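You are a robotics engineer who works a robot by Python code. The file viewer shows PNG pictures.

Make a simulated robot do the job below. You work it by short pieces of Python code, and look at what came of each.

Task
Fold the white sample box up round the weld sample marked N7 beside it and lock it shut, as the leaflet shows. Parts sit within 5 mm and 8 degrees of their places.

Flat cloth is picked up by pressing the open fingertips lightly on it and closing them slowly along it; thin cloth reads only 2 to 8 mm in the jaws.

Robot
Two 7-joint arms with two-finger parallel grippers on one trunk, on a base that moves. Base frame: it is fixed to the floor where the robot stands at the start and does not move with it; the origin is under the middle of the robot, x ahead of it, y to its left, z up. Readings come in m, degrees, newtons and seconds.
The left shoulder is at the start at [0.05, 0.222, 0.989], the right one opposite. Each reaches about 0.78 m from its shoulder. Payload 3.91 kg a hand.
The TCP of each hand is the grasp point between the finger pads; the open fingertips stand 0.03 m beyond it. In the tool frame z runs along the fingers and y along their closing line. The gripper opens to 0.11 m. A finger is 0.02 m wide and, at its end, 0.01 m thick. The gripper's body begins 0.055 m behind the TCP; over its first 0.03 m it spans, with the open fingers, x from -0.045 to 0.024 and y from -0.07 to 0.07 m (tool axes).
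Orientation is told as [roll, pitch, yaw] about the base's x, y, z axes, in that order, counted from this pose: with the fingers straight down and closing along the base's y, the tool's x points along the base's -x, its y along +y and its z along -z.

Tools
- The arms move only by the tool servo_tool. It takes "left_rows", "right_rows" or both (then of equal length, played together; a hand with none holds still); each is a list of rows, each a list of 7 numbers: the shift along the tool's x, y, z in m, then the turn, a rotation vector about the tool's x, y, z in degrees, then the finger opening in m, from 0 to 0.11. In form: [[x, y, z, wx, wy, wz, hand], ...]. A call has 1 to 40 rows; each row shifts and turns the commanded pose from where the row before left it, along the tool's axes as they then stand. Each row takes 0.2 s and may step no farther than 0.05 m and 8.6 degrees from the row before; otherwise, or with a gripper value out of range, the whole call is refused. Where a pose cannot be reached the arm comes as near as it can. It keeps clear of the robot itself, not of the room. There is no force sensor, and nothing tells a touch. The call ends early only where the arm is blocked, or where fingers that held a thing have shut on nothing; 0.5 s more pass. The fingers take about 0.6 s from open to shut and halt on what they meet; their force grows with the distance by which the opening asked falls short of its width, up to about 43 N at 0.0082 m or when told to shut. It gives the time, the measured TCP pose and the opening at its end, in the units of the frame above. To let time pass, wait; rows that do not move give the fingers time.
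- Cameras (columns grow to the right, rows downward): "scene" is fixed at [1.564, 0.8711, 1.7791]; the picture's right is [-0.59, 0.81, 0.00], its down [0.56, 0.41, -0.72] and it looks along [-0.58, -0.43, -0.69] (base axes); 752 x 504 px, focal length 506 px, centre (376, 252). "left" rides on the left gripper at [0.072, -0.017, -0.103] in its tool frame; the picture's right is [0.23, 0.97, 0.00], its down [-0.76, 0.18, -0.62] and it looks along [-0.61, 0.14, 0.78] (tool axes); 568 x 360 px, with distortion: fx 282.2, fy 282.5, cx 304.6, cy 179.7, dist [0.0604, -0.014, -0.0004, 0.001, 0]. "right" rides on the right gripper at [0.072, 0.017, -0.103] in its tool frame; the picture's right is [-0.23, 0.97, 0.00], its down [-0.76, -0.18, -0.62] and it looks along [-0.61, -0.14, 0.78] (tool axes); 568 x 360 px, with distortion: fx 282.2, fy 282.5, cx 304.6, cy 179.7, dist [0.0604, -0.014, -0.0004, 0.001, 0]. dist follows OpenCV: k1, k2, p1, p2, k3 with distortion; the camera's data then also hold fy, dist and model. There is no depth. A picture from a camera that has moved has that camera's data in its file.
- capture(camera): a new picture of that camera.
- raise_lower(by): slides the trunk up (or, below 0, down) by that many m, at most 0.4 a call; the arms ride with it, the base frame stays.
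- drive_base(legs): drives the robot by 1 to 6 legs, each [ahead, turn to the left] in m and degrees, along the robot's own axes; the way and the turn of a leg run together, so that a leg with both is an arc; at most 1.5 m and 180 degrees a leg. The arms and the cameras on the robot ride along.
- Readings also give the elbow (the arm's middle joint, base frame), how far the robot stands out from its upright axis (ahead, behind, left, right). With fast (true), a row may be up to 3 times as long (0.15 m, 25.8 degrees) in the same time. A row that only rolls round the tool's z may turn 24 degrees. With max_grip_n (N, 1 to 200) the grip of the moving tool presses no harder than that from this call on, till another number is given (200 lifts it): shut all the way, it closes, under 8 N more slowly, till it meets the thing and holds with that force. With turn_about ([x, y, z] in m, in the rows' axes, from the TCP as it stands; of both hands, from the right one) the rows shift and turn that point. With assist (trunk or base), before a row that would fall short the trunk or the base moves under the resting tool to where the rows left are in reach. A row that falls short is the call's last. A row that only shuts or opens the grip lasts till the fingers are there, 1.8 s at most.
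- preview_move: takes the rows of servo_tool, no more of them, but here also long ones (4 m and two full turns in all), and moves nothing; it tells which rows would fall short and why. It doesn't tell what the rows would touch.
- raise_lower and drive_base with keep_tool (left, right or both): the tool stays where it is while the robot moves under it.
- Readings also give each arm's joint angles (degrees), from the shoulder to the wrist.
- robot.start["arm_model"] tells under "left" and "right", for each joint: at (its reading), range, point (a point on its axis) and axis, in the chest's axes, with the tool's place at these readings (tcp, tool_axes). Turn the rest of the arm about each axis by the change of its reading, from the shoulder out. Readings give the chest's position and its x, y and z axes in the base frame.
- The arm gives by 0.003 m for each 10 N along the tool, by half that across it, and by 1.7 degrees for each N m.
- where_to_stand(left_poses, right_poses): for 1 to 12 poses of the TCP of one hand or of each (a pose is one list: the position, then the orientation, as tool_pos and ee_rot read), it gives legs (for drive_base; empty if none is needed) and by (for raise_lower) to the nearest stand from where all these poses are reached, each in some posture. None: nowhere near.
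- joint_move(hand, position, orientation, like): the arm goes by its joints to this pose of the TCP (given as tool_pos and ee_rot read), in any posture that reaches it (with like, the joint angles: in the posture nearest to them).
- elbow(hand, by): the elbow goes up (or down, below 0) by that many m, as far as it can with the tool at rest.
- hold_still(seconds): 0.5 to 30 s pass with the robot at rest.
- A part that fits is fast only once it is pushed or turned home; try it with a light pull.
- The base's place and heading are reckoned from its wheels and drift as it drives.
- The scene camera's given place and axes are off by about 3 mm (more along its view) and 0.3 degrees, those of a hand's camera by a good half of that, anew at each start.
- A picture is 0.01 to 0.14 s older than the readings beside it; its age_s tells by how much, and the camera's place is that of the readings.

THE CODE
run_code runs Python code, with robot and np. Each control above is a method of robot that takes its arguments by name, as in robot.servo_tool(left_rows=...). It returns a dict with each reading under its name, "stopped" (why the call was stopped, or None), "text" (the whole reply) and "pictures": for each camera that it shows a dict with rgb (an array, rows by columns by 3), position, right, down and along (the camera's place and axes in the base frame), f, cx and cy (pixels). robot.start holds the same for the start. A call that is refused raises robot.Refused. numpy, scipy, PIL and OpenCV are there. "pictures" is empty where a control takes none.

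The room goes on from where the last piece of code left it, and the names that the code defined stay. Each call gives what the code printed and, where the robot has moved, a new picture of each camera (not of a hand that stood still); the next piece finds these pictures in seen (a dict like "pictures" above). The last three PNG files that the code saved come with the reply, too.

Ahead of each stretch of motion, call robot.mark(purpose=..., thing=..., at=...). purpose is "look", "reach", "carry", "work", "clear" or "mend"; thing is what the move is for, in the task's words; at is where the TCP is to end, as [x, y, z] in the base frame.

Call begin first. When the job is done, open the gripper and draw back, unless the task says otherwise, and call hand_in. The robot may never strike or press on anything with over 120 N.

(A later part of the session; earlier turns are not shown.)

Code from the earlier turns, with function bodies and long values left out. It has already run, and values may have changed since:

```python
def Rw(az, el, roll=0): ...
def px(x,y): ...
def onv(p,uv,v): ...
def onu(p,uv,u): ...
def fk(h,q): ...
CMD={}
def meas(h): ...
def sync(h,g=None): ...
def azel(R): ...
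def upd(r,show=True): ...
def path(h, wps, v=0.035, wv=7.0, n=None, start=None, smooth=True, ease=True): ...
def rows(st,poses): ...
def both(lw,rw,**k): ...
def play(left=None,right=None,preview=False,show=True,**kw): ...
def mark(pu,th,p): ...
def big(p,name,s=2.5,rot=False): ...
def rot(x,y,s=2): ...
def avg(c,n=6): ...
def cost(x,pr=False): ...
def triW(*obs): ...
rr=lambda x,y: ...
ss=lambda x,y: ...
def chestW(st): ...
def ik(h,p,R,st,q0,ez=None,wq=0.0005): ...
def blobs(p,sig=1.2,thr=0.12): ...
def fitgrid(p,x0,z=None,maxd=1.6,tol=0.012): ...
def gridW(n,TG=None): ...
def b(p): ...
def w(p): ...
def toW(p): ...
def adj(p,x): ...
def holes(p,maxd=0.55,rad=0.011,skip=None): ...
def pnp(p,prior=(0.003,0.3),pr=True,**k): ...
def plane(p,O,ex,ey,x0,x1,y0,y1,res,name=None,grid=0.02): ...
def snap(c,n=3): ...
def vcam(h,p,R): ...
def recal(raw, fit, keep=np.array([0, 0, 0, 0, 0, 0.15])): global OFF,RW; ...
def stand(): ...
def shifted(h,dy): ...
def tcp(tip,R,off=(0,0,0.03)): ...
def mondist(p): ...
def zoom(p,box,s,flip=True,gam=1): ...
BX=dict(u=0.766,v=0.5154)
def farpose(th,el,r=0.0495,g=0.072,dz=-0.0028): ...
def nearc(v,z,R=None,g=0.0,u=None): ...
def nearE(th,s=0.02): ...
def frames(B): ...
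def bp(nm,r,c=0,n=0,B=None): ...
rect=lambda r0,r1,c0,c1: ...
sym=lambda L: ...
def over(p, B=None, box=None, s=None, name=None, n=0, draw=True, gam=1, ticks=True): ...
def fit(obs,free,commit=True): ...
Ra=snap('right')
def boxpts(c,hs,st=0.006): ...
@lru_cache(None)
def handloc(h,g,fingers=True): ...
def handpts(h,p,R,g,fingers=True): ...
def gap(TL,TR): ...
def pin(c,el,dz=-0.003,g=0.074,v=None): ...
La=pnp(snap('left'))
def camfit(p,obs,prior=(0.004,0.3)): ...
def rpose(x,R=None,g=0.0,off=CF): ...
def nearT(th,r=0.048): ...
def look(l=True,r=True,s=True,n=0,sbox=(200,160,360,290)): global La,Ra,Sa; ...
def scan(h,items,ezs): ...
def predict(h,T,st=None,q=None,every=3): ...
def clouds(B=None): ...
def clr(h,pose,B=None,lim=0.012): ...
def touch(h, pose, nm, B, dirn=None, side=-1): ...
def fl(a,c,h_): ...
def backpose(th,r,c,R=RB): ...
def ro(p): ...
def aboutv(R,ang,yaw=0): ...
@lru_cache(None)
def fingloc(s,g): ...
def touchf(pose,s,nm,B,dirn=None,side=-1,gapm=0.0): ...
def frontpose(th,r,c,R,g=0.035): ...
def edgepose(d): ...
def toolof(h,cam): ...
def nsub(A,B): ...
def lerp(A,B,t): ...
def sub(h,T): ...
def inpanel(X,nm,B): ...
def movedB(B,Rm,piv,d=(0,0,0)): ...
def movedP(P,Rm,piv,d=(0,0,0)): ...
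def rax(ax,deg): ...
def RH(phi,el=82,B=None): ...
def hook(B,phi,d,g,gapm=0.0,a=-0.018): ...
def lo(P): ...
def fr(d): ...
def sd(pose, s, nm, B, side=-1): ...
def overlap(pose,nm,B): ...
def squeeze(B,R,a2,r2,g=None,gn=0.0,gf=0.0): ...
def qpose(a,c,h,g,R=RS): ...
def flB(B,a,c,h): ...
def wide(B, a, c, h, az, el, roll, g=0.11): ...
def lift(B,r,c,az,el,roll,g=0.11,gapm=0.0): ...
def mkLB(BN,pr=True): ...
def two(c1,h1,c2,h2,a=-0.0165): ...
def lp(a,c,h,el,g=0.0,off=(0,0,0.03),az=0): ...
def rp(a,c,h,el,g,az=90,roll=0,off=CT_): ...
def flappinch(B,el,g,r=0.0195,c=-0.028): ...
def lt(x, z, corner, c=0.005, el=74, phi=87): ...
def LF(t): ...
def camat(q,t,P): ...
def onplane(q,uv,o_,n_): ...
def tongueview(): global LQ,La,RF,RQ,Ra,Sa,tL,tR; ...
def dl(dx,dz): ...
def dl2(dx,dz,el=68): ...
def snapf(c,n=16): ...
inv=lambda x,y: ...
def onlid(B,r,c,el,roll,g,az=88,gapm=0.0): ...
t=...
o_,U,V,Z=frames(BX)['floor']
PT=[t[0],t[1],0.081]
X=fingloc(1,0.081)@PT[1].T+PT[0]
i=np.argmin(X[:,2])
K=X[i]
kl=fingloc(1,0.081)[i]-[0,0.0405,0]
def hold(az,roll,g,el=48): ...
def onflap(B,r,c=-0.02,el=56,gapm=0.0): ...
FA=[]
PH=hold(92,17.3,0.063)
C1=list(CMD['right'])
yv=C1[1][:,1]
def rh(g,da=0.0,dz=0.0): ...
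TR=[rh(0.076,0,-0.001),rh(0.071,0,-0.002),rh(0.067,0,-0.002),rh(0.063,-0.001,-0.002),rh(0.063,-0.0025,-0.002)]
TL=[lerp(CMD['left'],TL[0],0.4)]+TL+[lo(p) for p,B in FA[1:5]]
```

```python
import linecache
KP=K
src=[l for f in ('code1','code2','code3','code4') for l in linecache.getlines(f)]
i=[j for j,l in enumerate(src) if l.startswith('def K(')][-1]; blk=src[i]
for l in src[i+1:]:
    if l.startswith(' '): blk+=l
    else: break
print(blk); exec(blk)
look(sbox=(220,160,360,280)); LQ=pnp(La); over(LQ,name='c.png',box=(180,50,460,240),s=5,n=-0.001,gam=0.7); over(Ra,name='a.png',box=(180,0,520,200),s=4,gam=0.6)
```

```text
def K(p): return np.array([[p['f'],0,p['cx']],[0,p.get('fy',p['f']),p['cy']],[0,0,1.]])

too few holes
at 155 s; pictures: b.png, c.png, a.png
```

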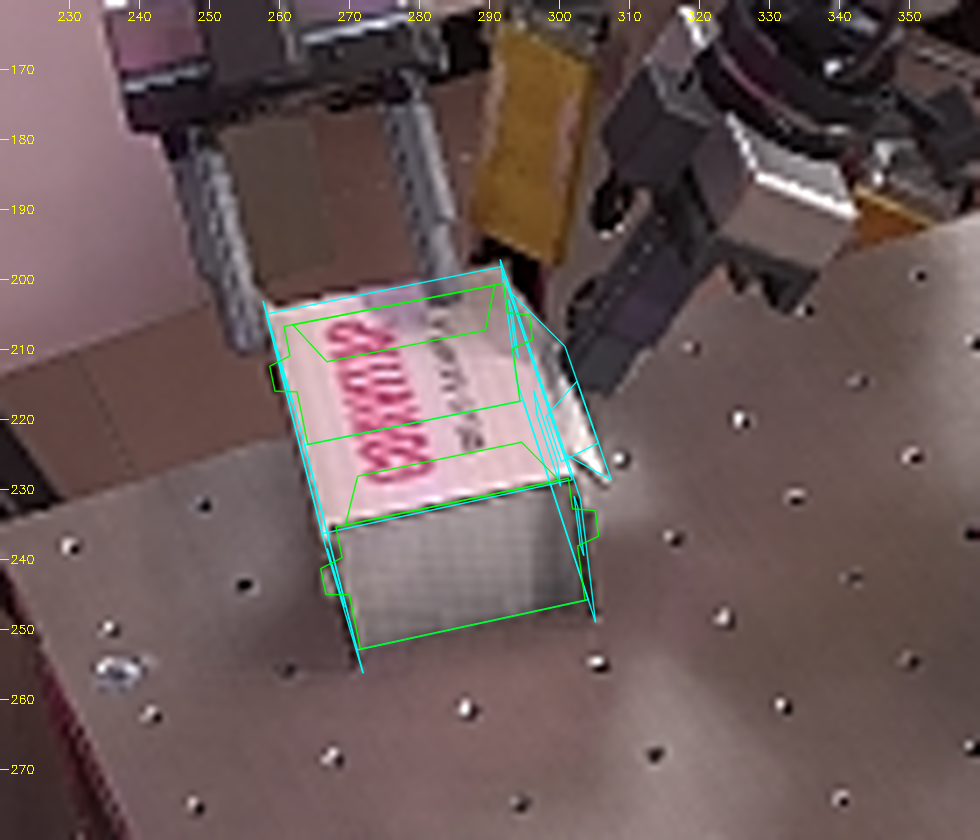

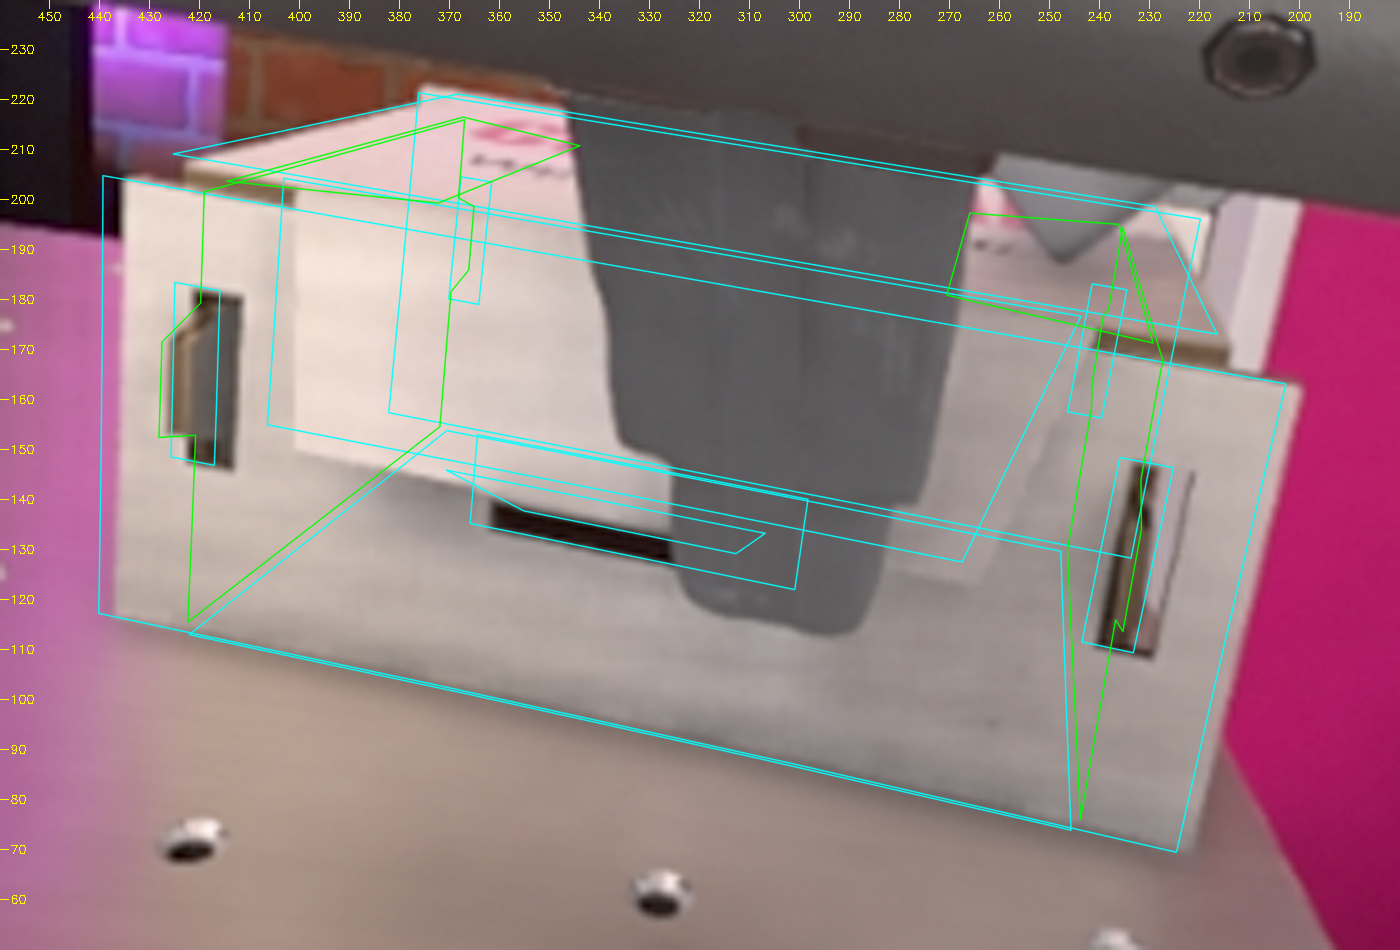

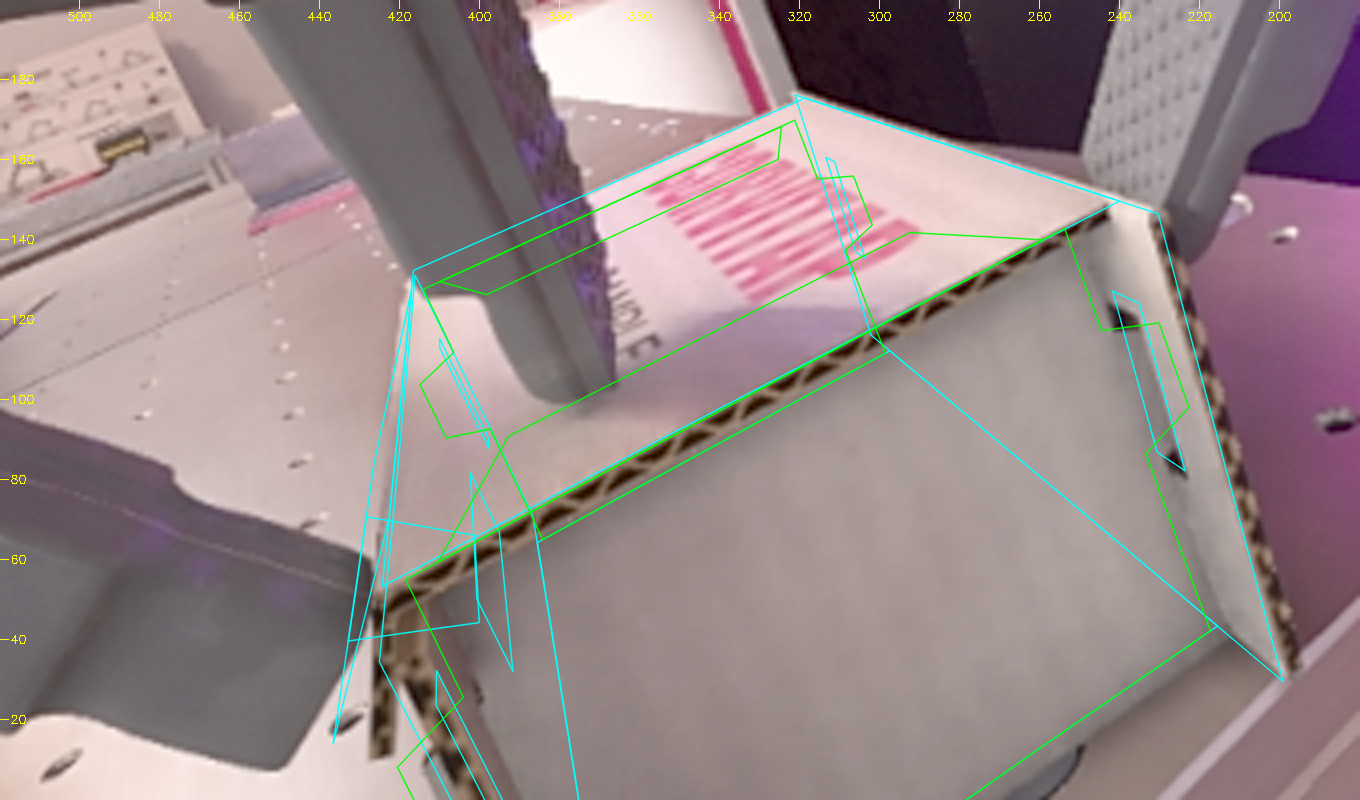

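```python
obL=[(('front',0.06,0.0714,-0.001),(121,179)),(('front',0,0.0714,-0.001),(114,618)),(('front',0,-0.0714,-0.001),(1194,852)),(('front',0.06,-0.0714,-0.001),(1303,387)),(('front',0.0235,0.021,-0.001),(489,531)),(('front',0.048,0.0617,-0.001),(192,288)),(('front',0.0245,-0.0617,-0.001),(1155,661))]
qL=camfit(LQ,obL,prior=(0.003,0.15)); qL['inv']=LQ['inv']
qR=camfit(Ra,[(('back',0,-0.0714,0),(1296,674)),(('front',0.06,-0.0714,0),(398,686))],prior=(0.002,0.1)); qR['inv']=Ra['inv']
fit([(qL,('lid',0.0885,0.0635,-0.001),(183,166)),(qL,('lid',0.0885,-0.0635,-0.001),(1231,344)),(qL,('flap',0.03,0.04,-0.001),(293,449)),(qL,('flap',0.03,-0.04,-0.001),(976,584)),(qR,('back',0.0622,-0.0714,0),(1157,208)),(qR,('lid',0.0885,-0.0635,0),(374,612)),(qR,('flap',0.03,-0.04,0),(381,759))],['back','lid','flap'])
tL=toolof('left',qL); print('left true-cmd',np.round((tL[0]-CMD['left'][0])*1e3,1), sd([tL[0],tL[1],0],1,'flap',BX),sd.at)
for f_ in (BX['flap'],65,70,80,90): print(round(f_),inpanel(bp('tong',0.0168,0,0,dict(BX,flap=f_,tong=88)),'front',BX))
```

```text
cam mm [0.  2.5 0.3] [ 0.05 -0.01 -0.1 ] [ 0.1 -0.4 -0.3 -0.  -0.1 -0.8 -0.5 -0.2  0.3  0.6 -0.1  0.1  0.6  0.9]
cam mm [-0.7  1.   2. ] [-0.08  0.57 -0.26] [ 0.1 -2.4  0.1  1.8]
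{'back': 87.9153, 'lid': 91.8083, 'flap': 65.3867} res [ 0.1  0.7 -1.4 -0.  -0.8  0.7 -0.7  0.7  0.2 -4.4 -1.7 -0.5  0.  -0.7]
left true-cmd [-3.   0.7  3.4] 0.002892179541855641 [ 0.0217 -0.0093]
65 [27.8 -0.   1.3]
65 [27.8 -0.   1.1]
70 [28.  -0.   4.1]
80 [29.4 -0.  10.1]
90 [31.8 -0.  15.7]
at 155 s; pictures: none, as the robot has not moved
```

```python
LOFF=np.array([-0.003,0.0,0.0025])
Bq=dict(BX,back=89,lid=91)
TL=[lo(onflap(dict(Bq,flap=th),r_,el=53,gapm=gp)) for th,r_,gp in ((66,0.0235,0),(76,0.0235,0),(85,0.0235,0),(91,0.0235,-0.001),(91,0.0235,-0.003))]
for p in TL: print(np.round((p[0]-CMD['left'][0])*1e3,1))
TR=[list(CMD['right'])]*3+[rh(0.063,-0.0035,-0.002),rh(0.063,-0.0045,-0.002)]
mark('work','tongue into the lock slot',TL[-1][0])
play(left=TL,right=TR,show=True); BX.update(flap=91,back=90,lid=90); look(sbox=(220,160,360,280)); over(La,name='c.png',box=(180,50,480,240),s=4,n=-0.001,gam=0.7); over(Ra,name='a.png',box=(180,0,520,200),s=4,gam=0.6)
```

```text
[ 1.  -0.2 -2.4]
[ 4.7 -0.8 -3.9]
[ 8.3 -1.4 -4.7]
[11.7 -2.  -4.8]
[13.7 -2.4 -4.8]
t 156.9 stopped: None chest z 1.1787
left W [0.716  0.468  0.9339] [-9.8 54.   0. ] g 0.0 err mm [-4.4  0.1 -1.6] deg [ 0.2  1.  -0. ] q [  80.   84. -100.  128.   68.  -40.   16.] elb [0.34 0.57 1.16]
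right W [0.7958 0.4094 0.9654] [81.1 47.2 17. ] g 0.0644 err mm [ 4.1 -1.5  6.1] deg [ 0.8 -0.1 -1.2] q [  98.   -2. -112.   89. -119.   36. -106.] elb [0.86 0.03 1.21]
at 157 s; pictures: scene, left, b.png, c.png, a.png
```

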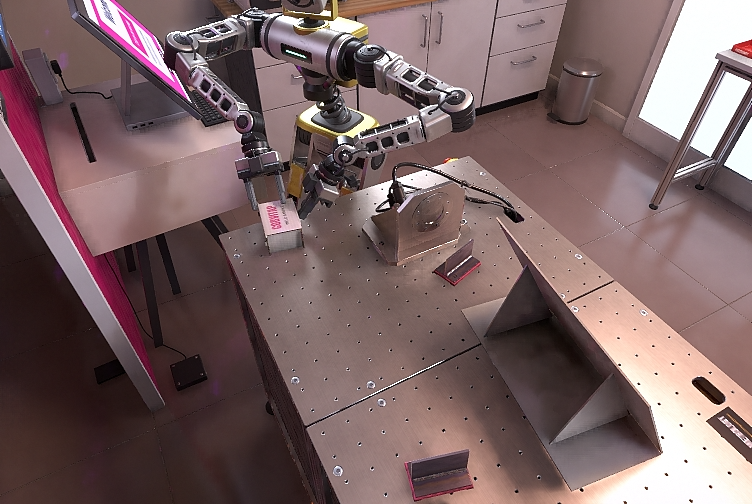

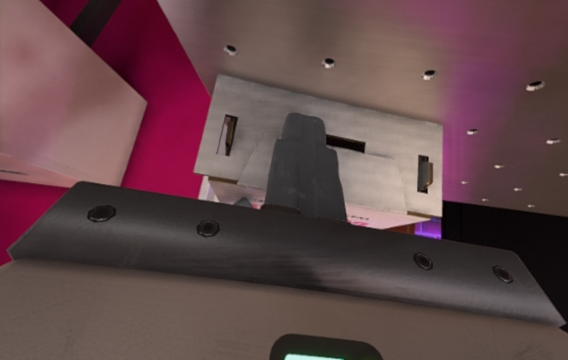

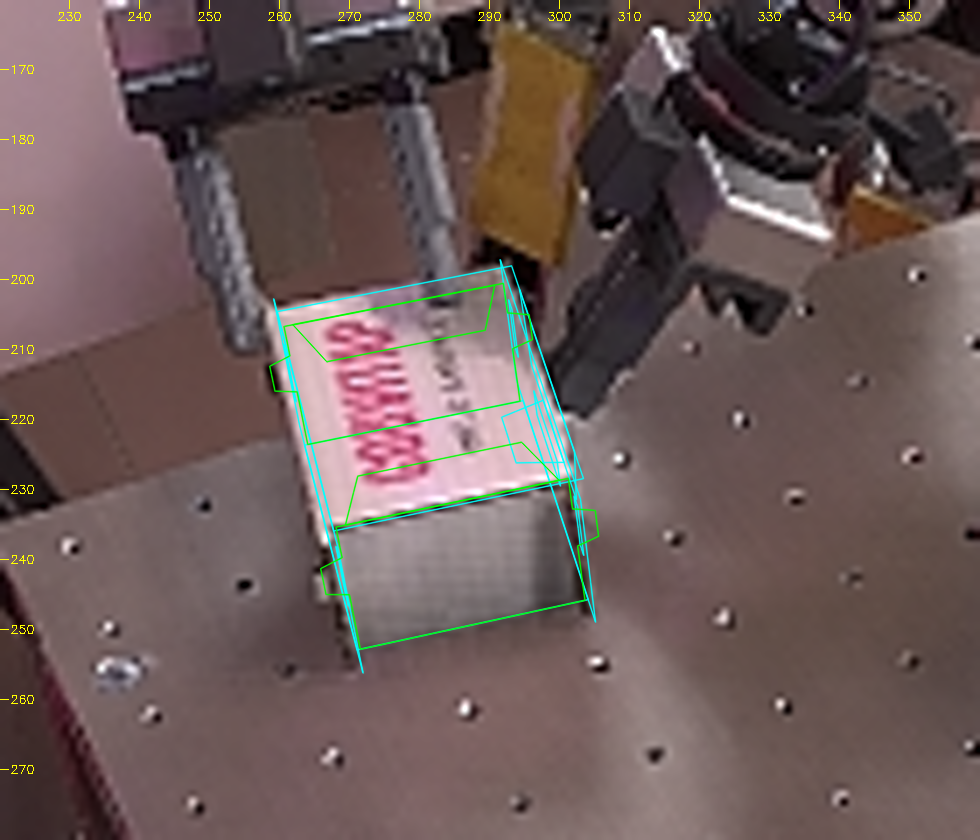

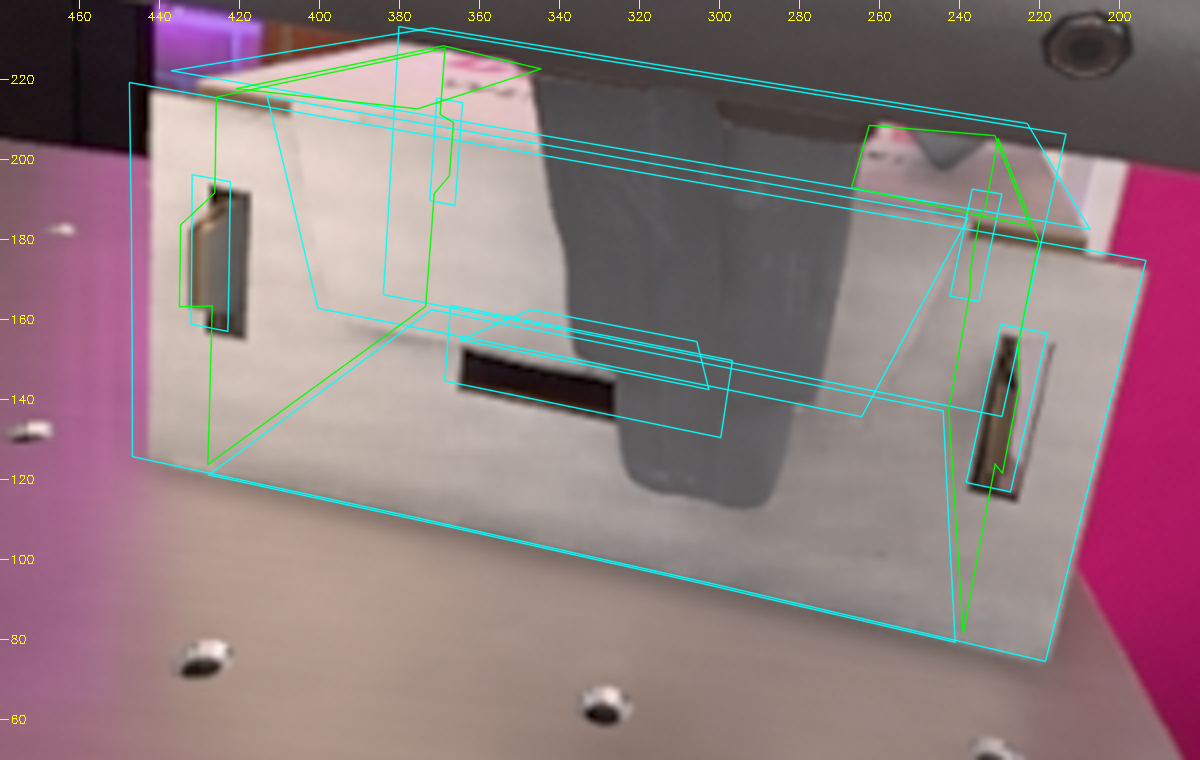

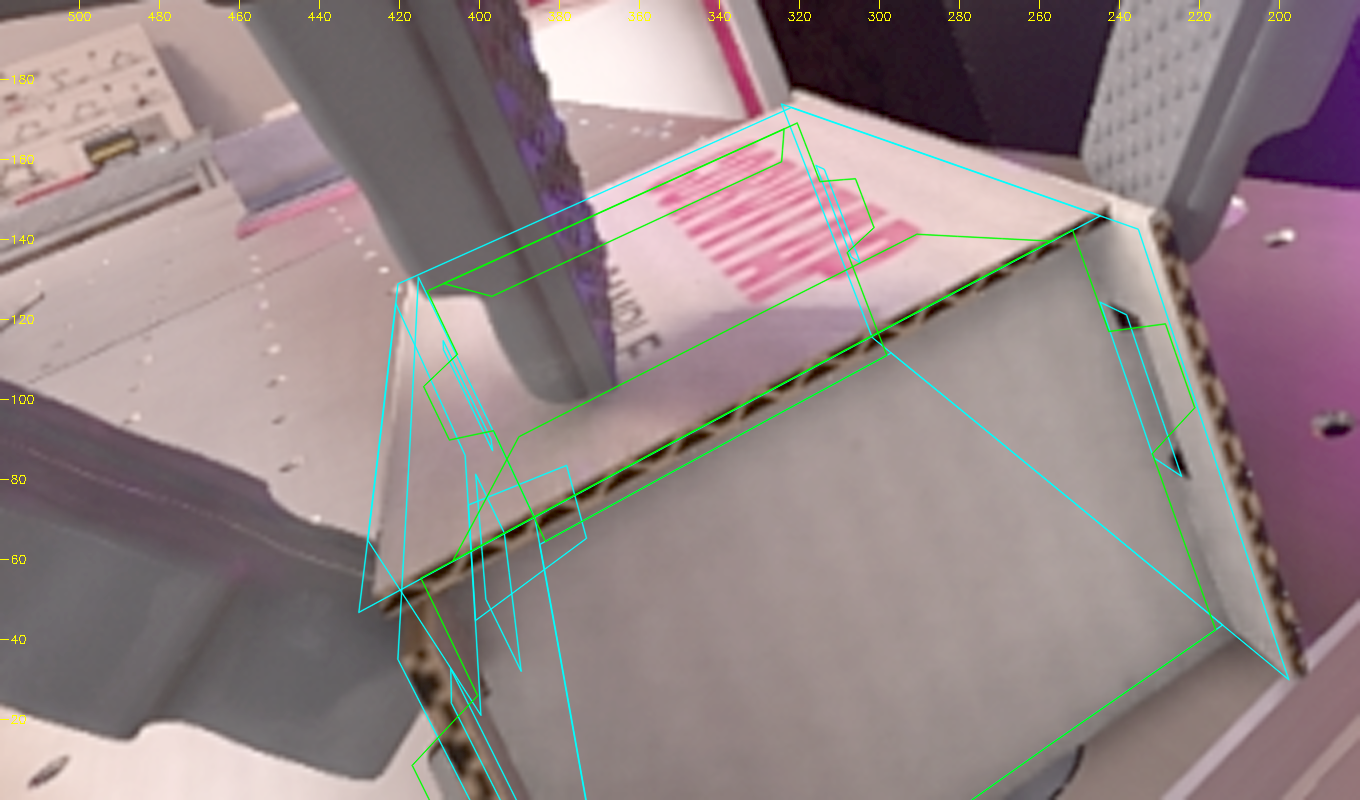

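```python
A=snapf('left'); q=dict(La); q['rgb']=np.clip((A-70)*2.6,0,255).astype('u1'); over(q,name='c.png',box=(180,50,480,240),s=4,draw=False); QB=q
obL=[(('front',0.06,0.0714,-0.001),(149,88)),(('front',0,0.0714,-0.001),(148,458)),(('front',0,-0.0714,-0.001),(1053,660)),(('front',0.06,-0.0714,-0.001),(1148,269)),(('front',0.0235,0.021,-0.001),(457,389)),(('front',0.048,0.0617,-0.001),(209,184)),(('front',0.0245,-0.0617,-0.001),(1018,502)),(('front',0.0245,0.0557,-0.001),(246,341))]
qL=camfit(QB,obL,prior=(0.003,0.3)); tL=toolof('left',qL); print('left true-cmd',np.round((tL[0]-CMD['left'][0])*1e3,1))
print('F in front frame',inpanel(tL[0]+tL[1]@[-0.0095,0,0.03],'front',BX))
over(qL,name='a.png',box=(180,50,480,240),s=4,n=-0.001,B=dict(BX,back=89,lid=91,flap=85))
```

```text
cam mm [-1.9  2.   1.7] [-0.07  0.02 -0.04] [ 0.2 -1.1 -0.2 -0.6  0.6 -1.  -0.7 -0.2 -0.3  0.6 -0.2  0.2  0.3  1.2  0.5  0.9]
left true-cmd [-9.4  1.9  0.4]
F in front frame [ 36.2 -19.2  -6.7]
at 157 s; pictures: c.png, a.png
```

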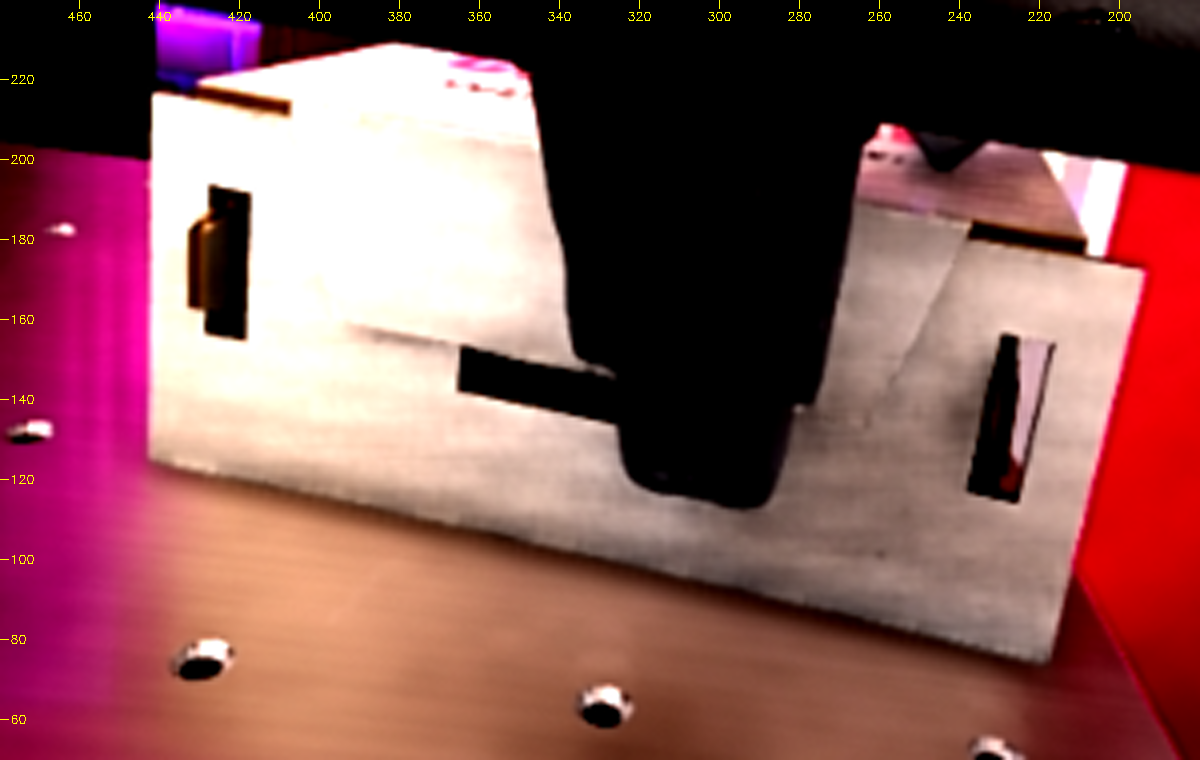

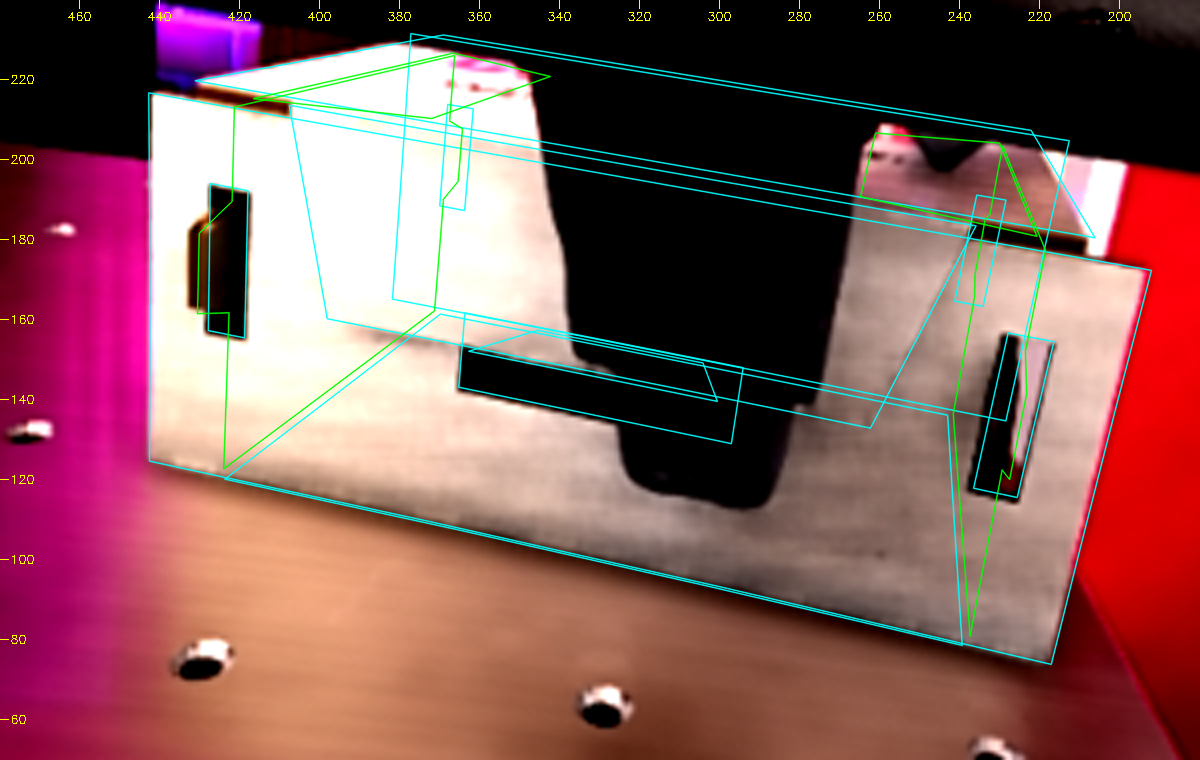

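```python
C2=list(CMD['left'])
TL=[[C2[0]+U*d+[0,0,0.35*d],C2[1],0.0] for d in (0.003,0.006,0.006)]
TR=[rh(0.063,-0.0055,-0.002),rh(0.063,-0.0065,-0.002)]
play(left=TL,right=TR,show=True); look(sbox=(220,160,360,280)); over(Ra,name='a.png',box=(180,0,520,200),s=4,gam=0.6)
A=snapf('left',8); q=dict(La); q['rgb']=np.clip((A-40)*1.7,0,255).astype('u1'); over(q,name='c.png',box=(180,50,480,240),s=4,draw=False); QB=q
```

```text
t 157.6 stopped: None chest z 1.1786
left W [0.7191 0.4691 0.936 ] [-9.4 54.2  0.1] g 0.0 err mm [-7.3  2.1 -1.6] deg [0.3 1.2 0.2] q [ 80.  83. -99. 127.  67. -41.  17.] elb [0.34 0.57 1.17]
right W [0.7978 0.4095 0.9657] [79.9 47.2 16.4] g 0.0642 err mm [ 8.1 -1.8  6.4] deg [ 0.8 -0.5 -2. ] q [  98.   -2. -112.   89. -120.   37. -105.] elb [0.86 0.03 1.21]
at 158 s; pictures: scene, left, b.png, a.png, c.png
```

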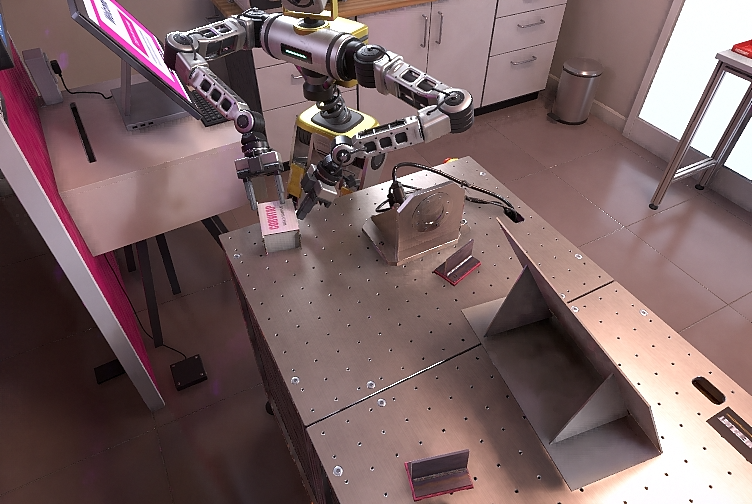

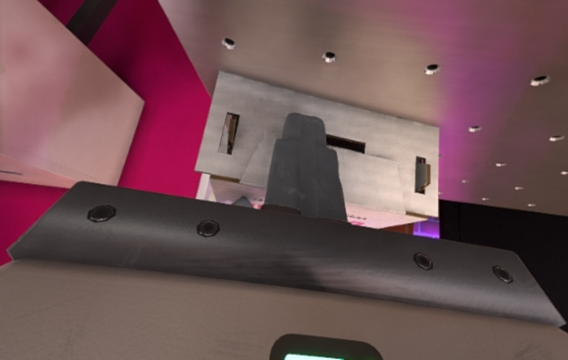

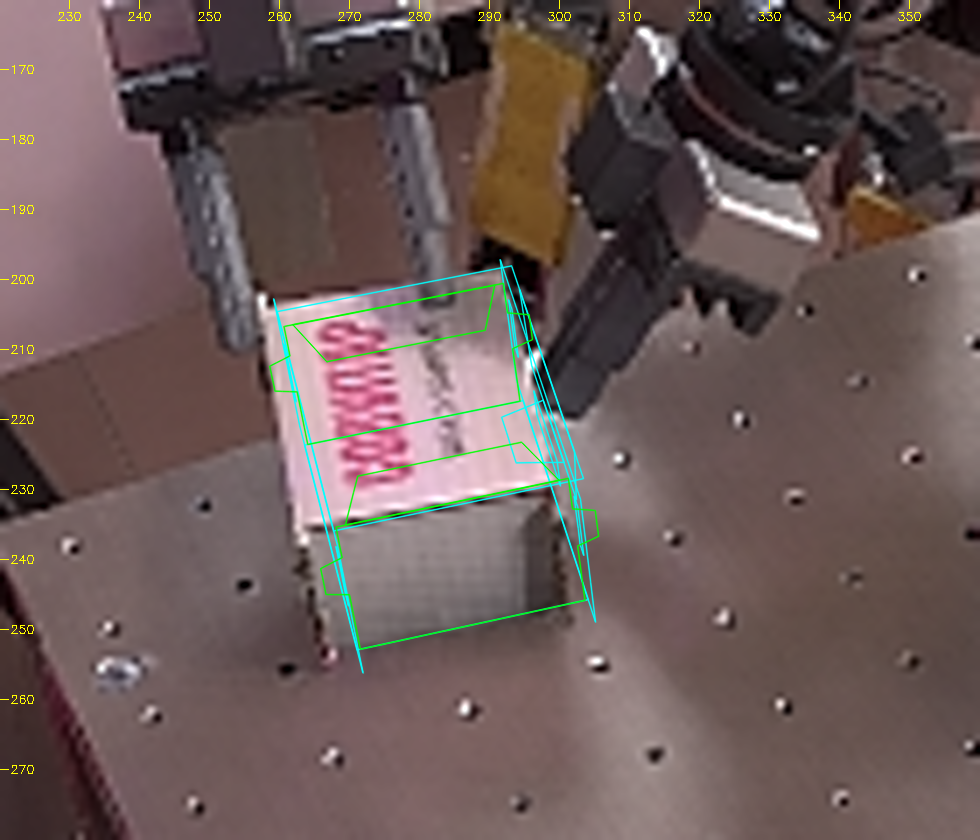

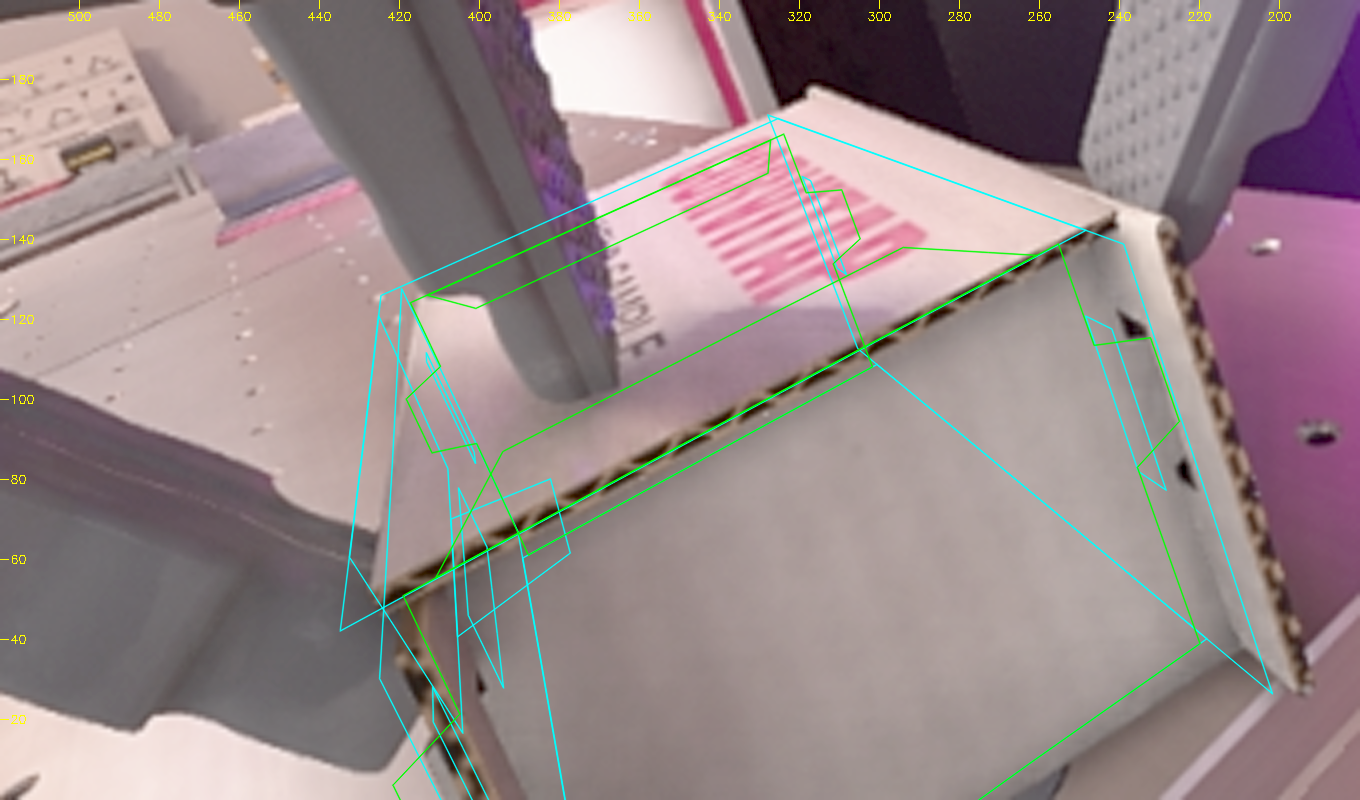

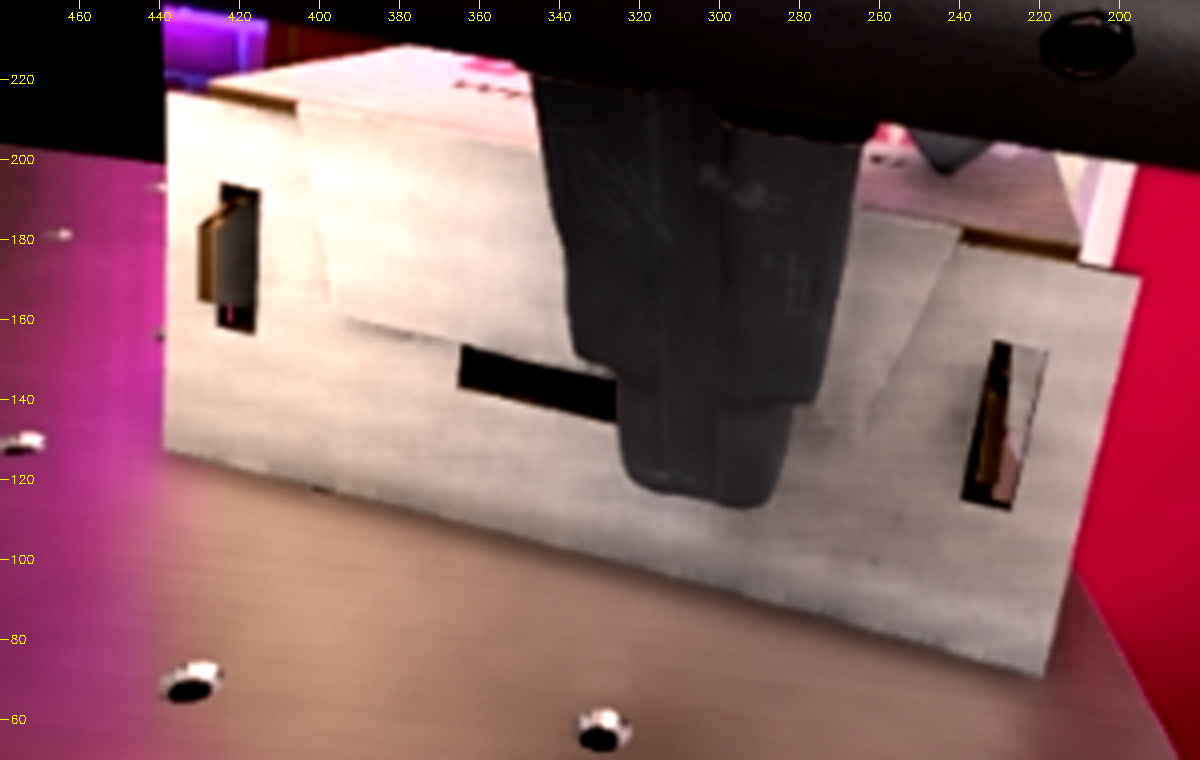

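```python
TL=[[C2[0]+U*d+[0,0,0.001],C2[1],0.0] for d in (0.001,-0.005,-0.011,-0.014)]
TR=[rh(0.063,-0.003,-0.002),rh(0.063,0.0,-0.002),rh(0.063,0.001,-0.001)]
mark('work','check that the tongue holds',TL[-1][0])
play(left=TL,right=TR,show=True); BX.update(u=0.7955,v=0.4755,yaw=-13); look(sbox=(220,160,360,280)); over(Ra,name='a.png',box=(180,0,520,200),s=4,gam=0.6,draw=False)
A=snapf('left',8); q=dict(La); q['rgb']=np.clip((A-40)*1.5,0,255).astype('u1'); over(q,name='c.png',box=(180,50,480,240),s=4,draw=False); QB=q
```

```text
t 158.7 stopped: None chest z 1.1793
left W [0.7068 0.4704 0.9364] [-9.6 53.1  0.3] g 0.0 err mm [ 0.1  0.1 -0.1] deg [0.2 0.1 0. ] q [ 79.  86. -99. 129.  67. -39.  15.] elb [0.32 0.56 1.17]
right W [0.7991 0.4098 0.9656] [81.7 47.4 17.3] g 0.0642 err mm [ 2.  -0.2  5.3] deg [ 0.7  0.1 -0.8] q [  98.   -2. -112.   89. -118.   36. -107.] elb [0.86 0.02 1.21]
at 159 s; pictures: scene, left, b.png, a.png, c.png
```

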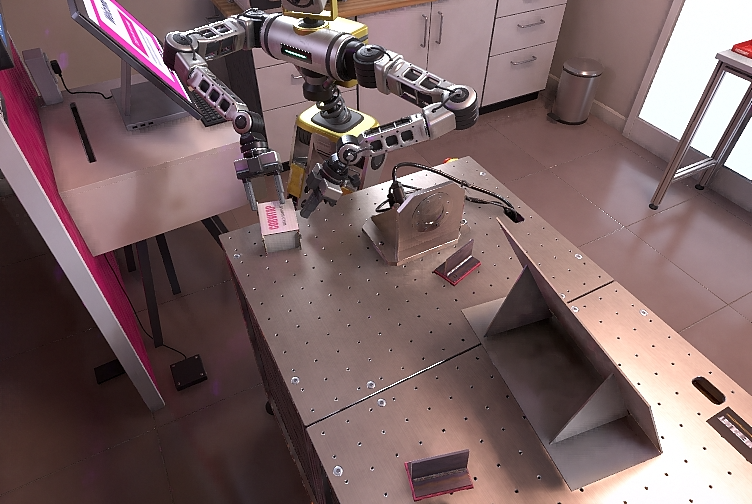

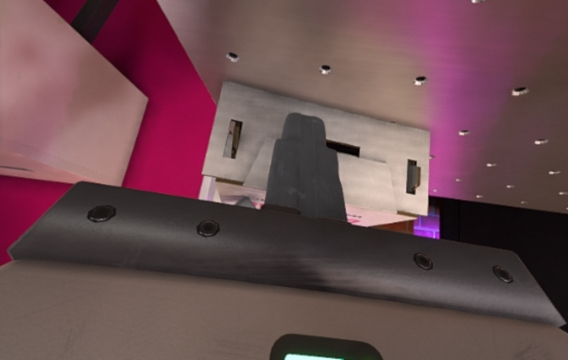

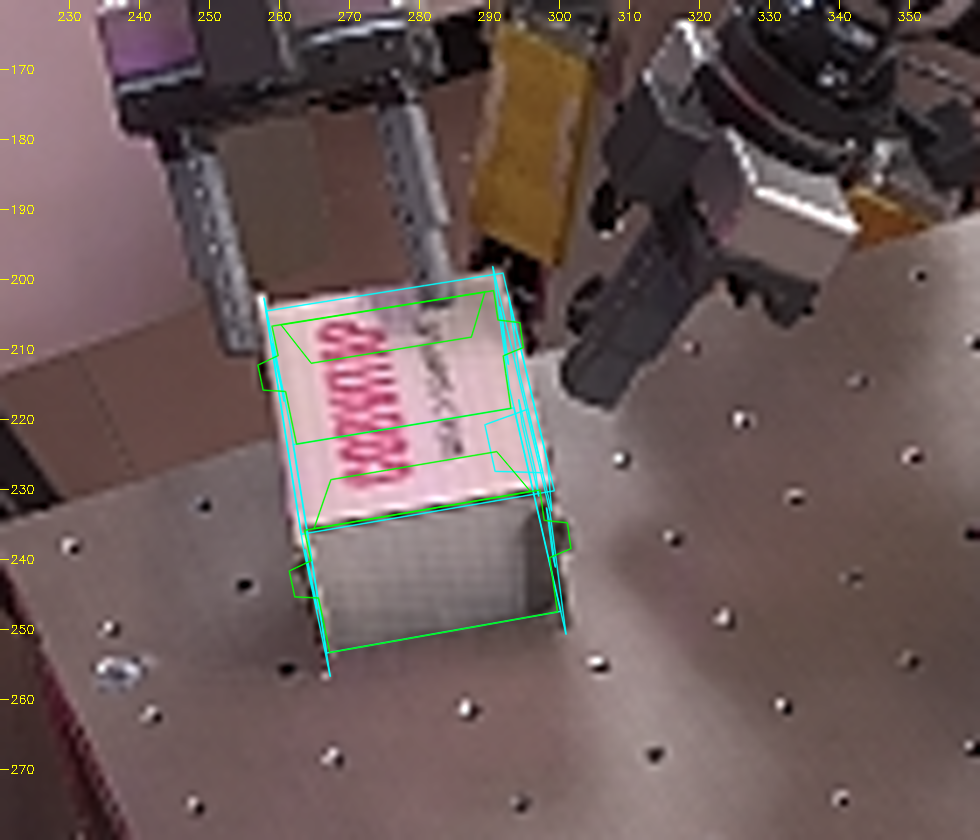

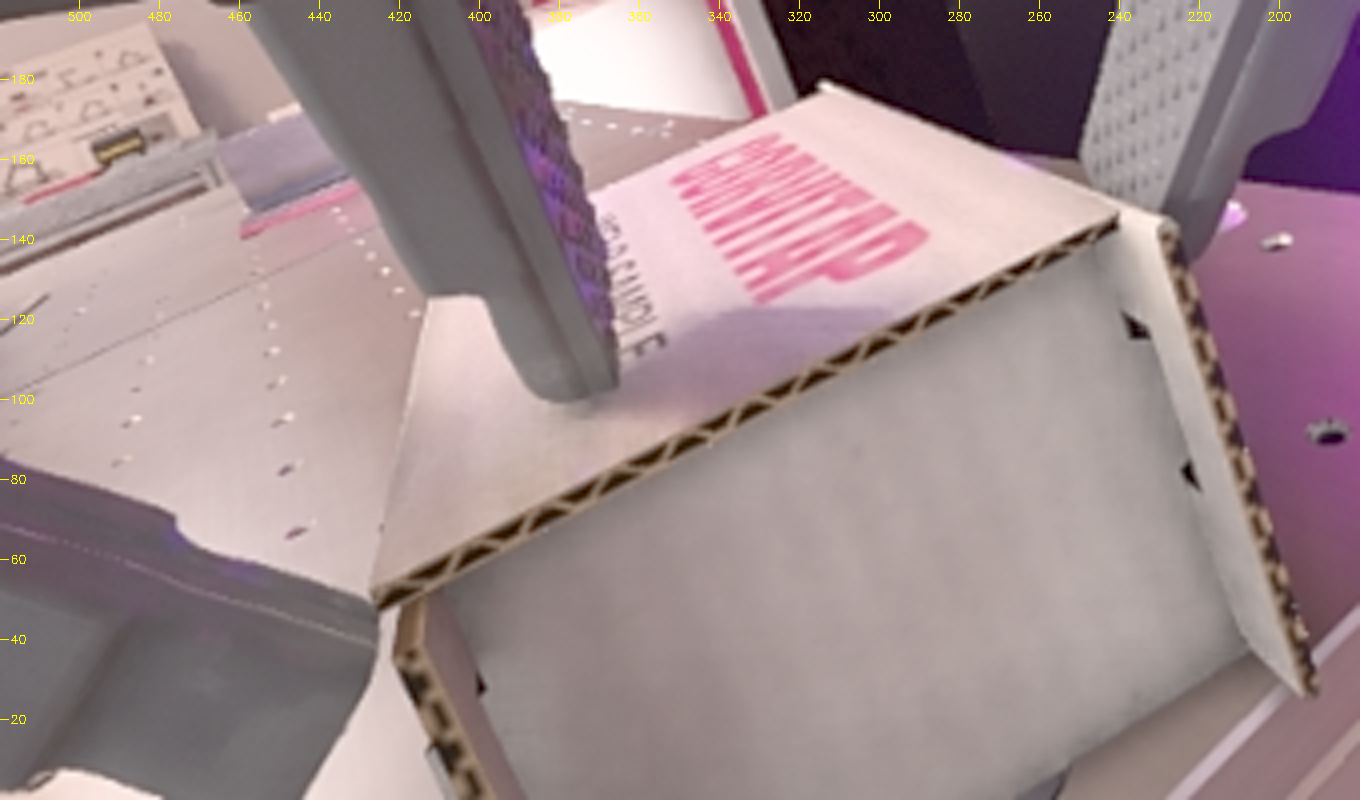

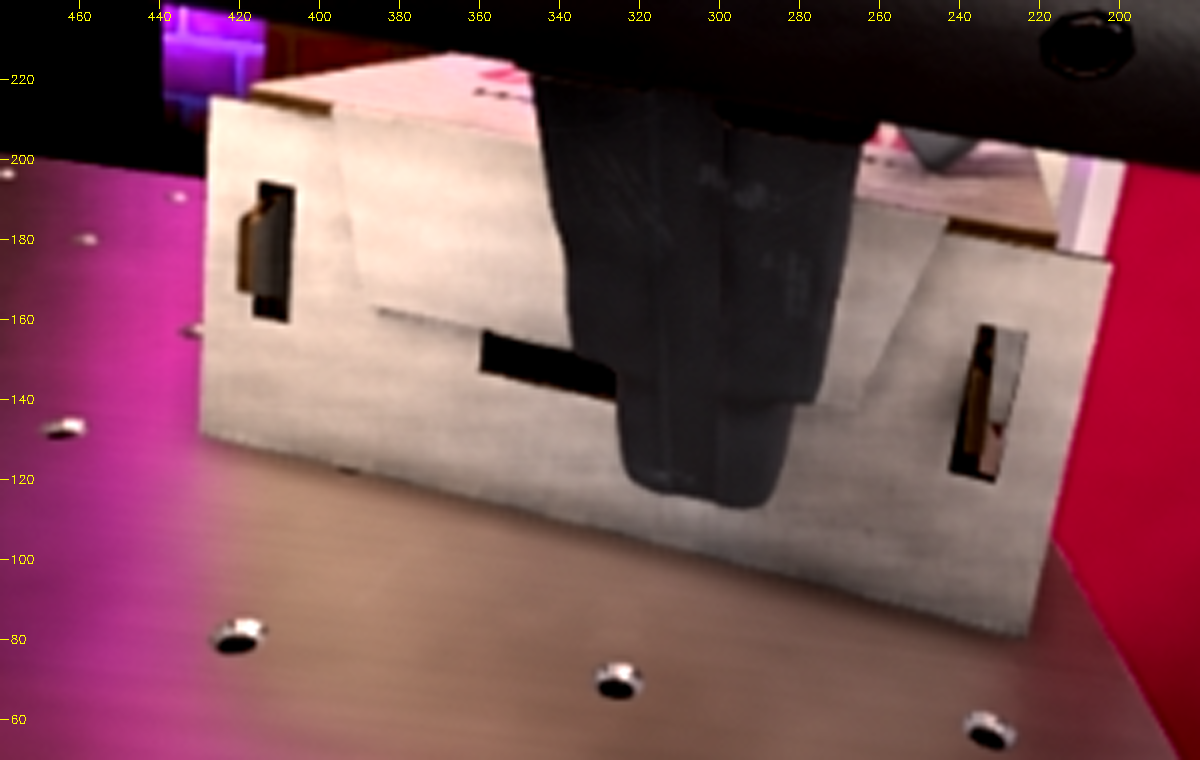

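```python
def rh2(g,da,dz): P=rh(0.063,da,dz); return [P[0],P[1],g]
TR=[rh2(0.063,0.003,0.002),rh2(0.063,0.0045,0.006),rh2(0.066,0.006,0.011),rh2(0.075,0.007,0.018)]
mark('clear','sample box',TR[-1][0])
play(right=TR,show=True); look(sbox=(220,160,360,280)); over(Ra,name='a.png',box=(180,0,520,200),s=4,gam=0.6,draw=False)
A=snapf('left',8); q=dict(La); q['rgb']=np.clip((A-40)*1.5,0,255).astype('u1'); over(q,name='c.png',box=(180,50,480,240),s=4,draw=False); QB=q
```

```text
t 159.9 stopped: None chest z 1.1793
left W [0.7067 0.47   0.9367] [-9.6 53.1  0.3] g 0.0 err mm [-0.  -0.3  0.2] deg [0.2 0.1 0. ] q [ 79.  86. -99. 129.  67. -39.  15.] elb [0.32 0.56 1.17]
right W [0.8024 0.408  0.9796] [81.6 48.1 16.6] g 0.0747 err mm [-0.6 -1.   0.3] deg [-0.1 -0.2 -0.4] q [ 100.   -1. -112.   89. -114.   36. -111.] elb [0.87 0.02 1.22]
at 160 s; pictures: scene, right, b.png, a.png, c.png
```

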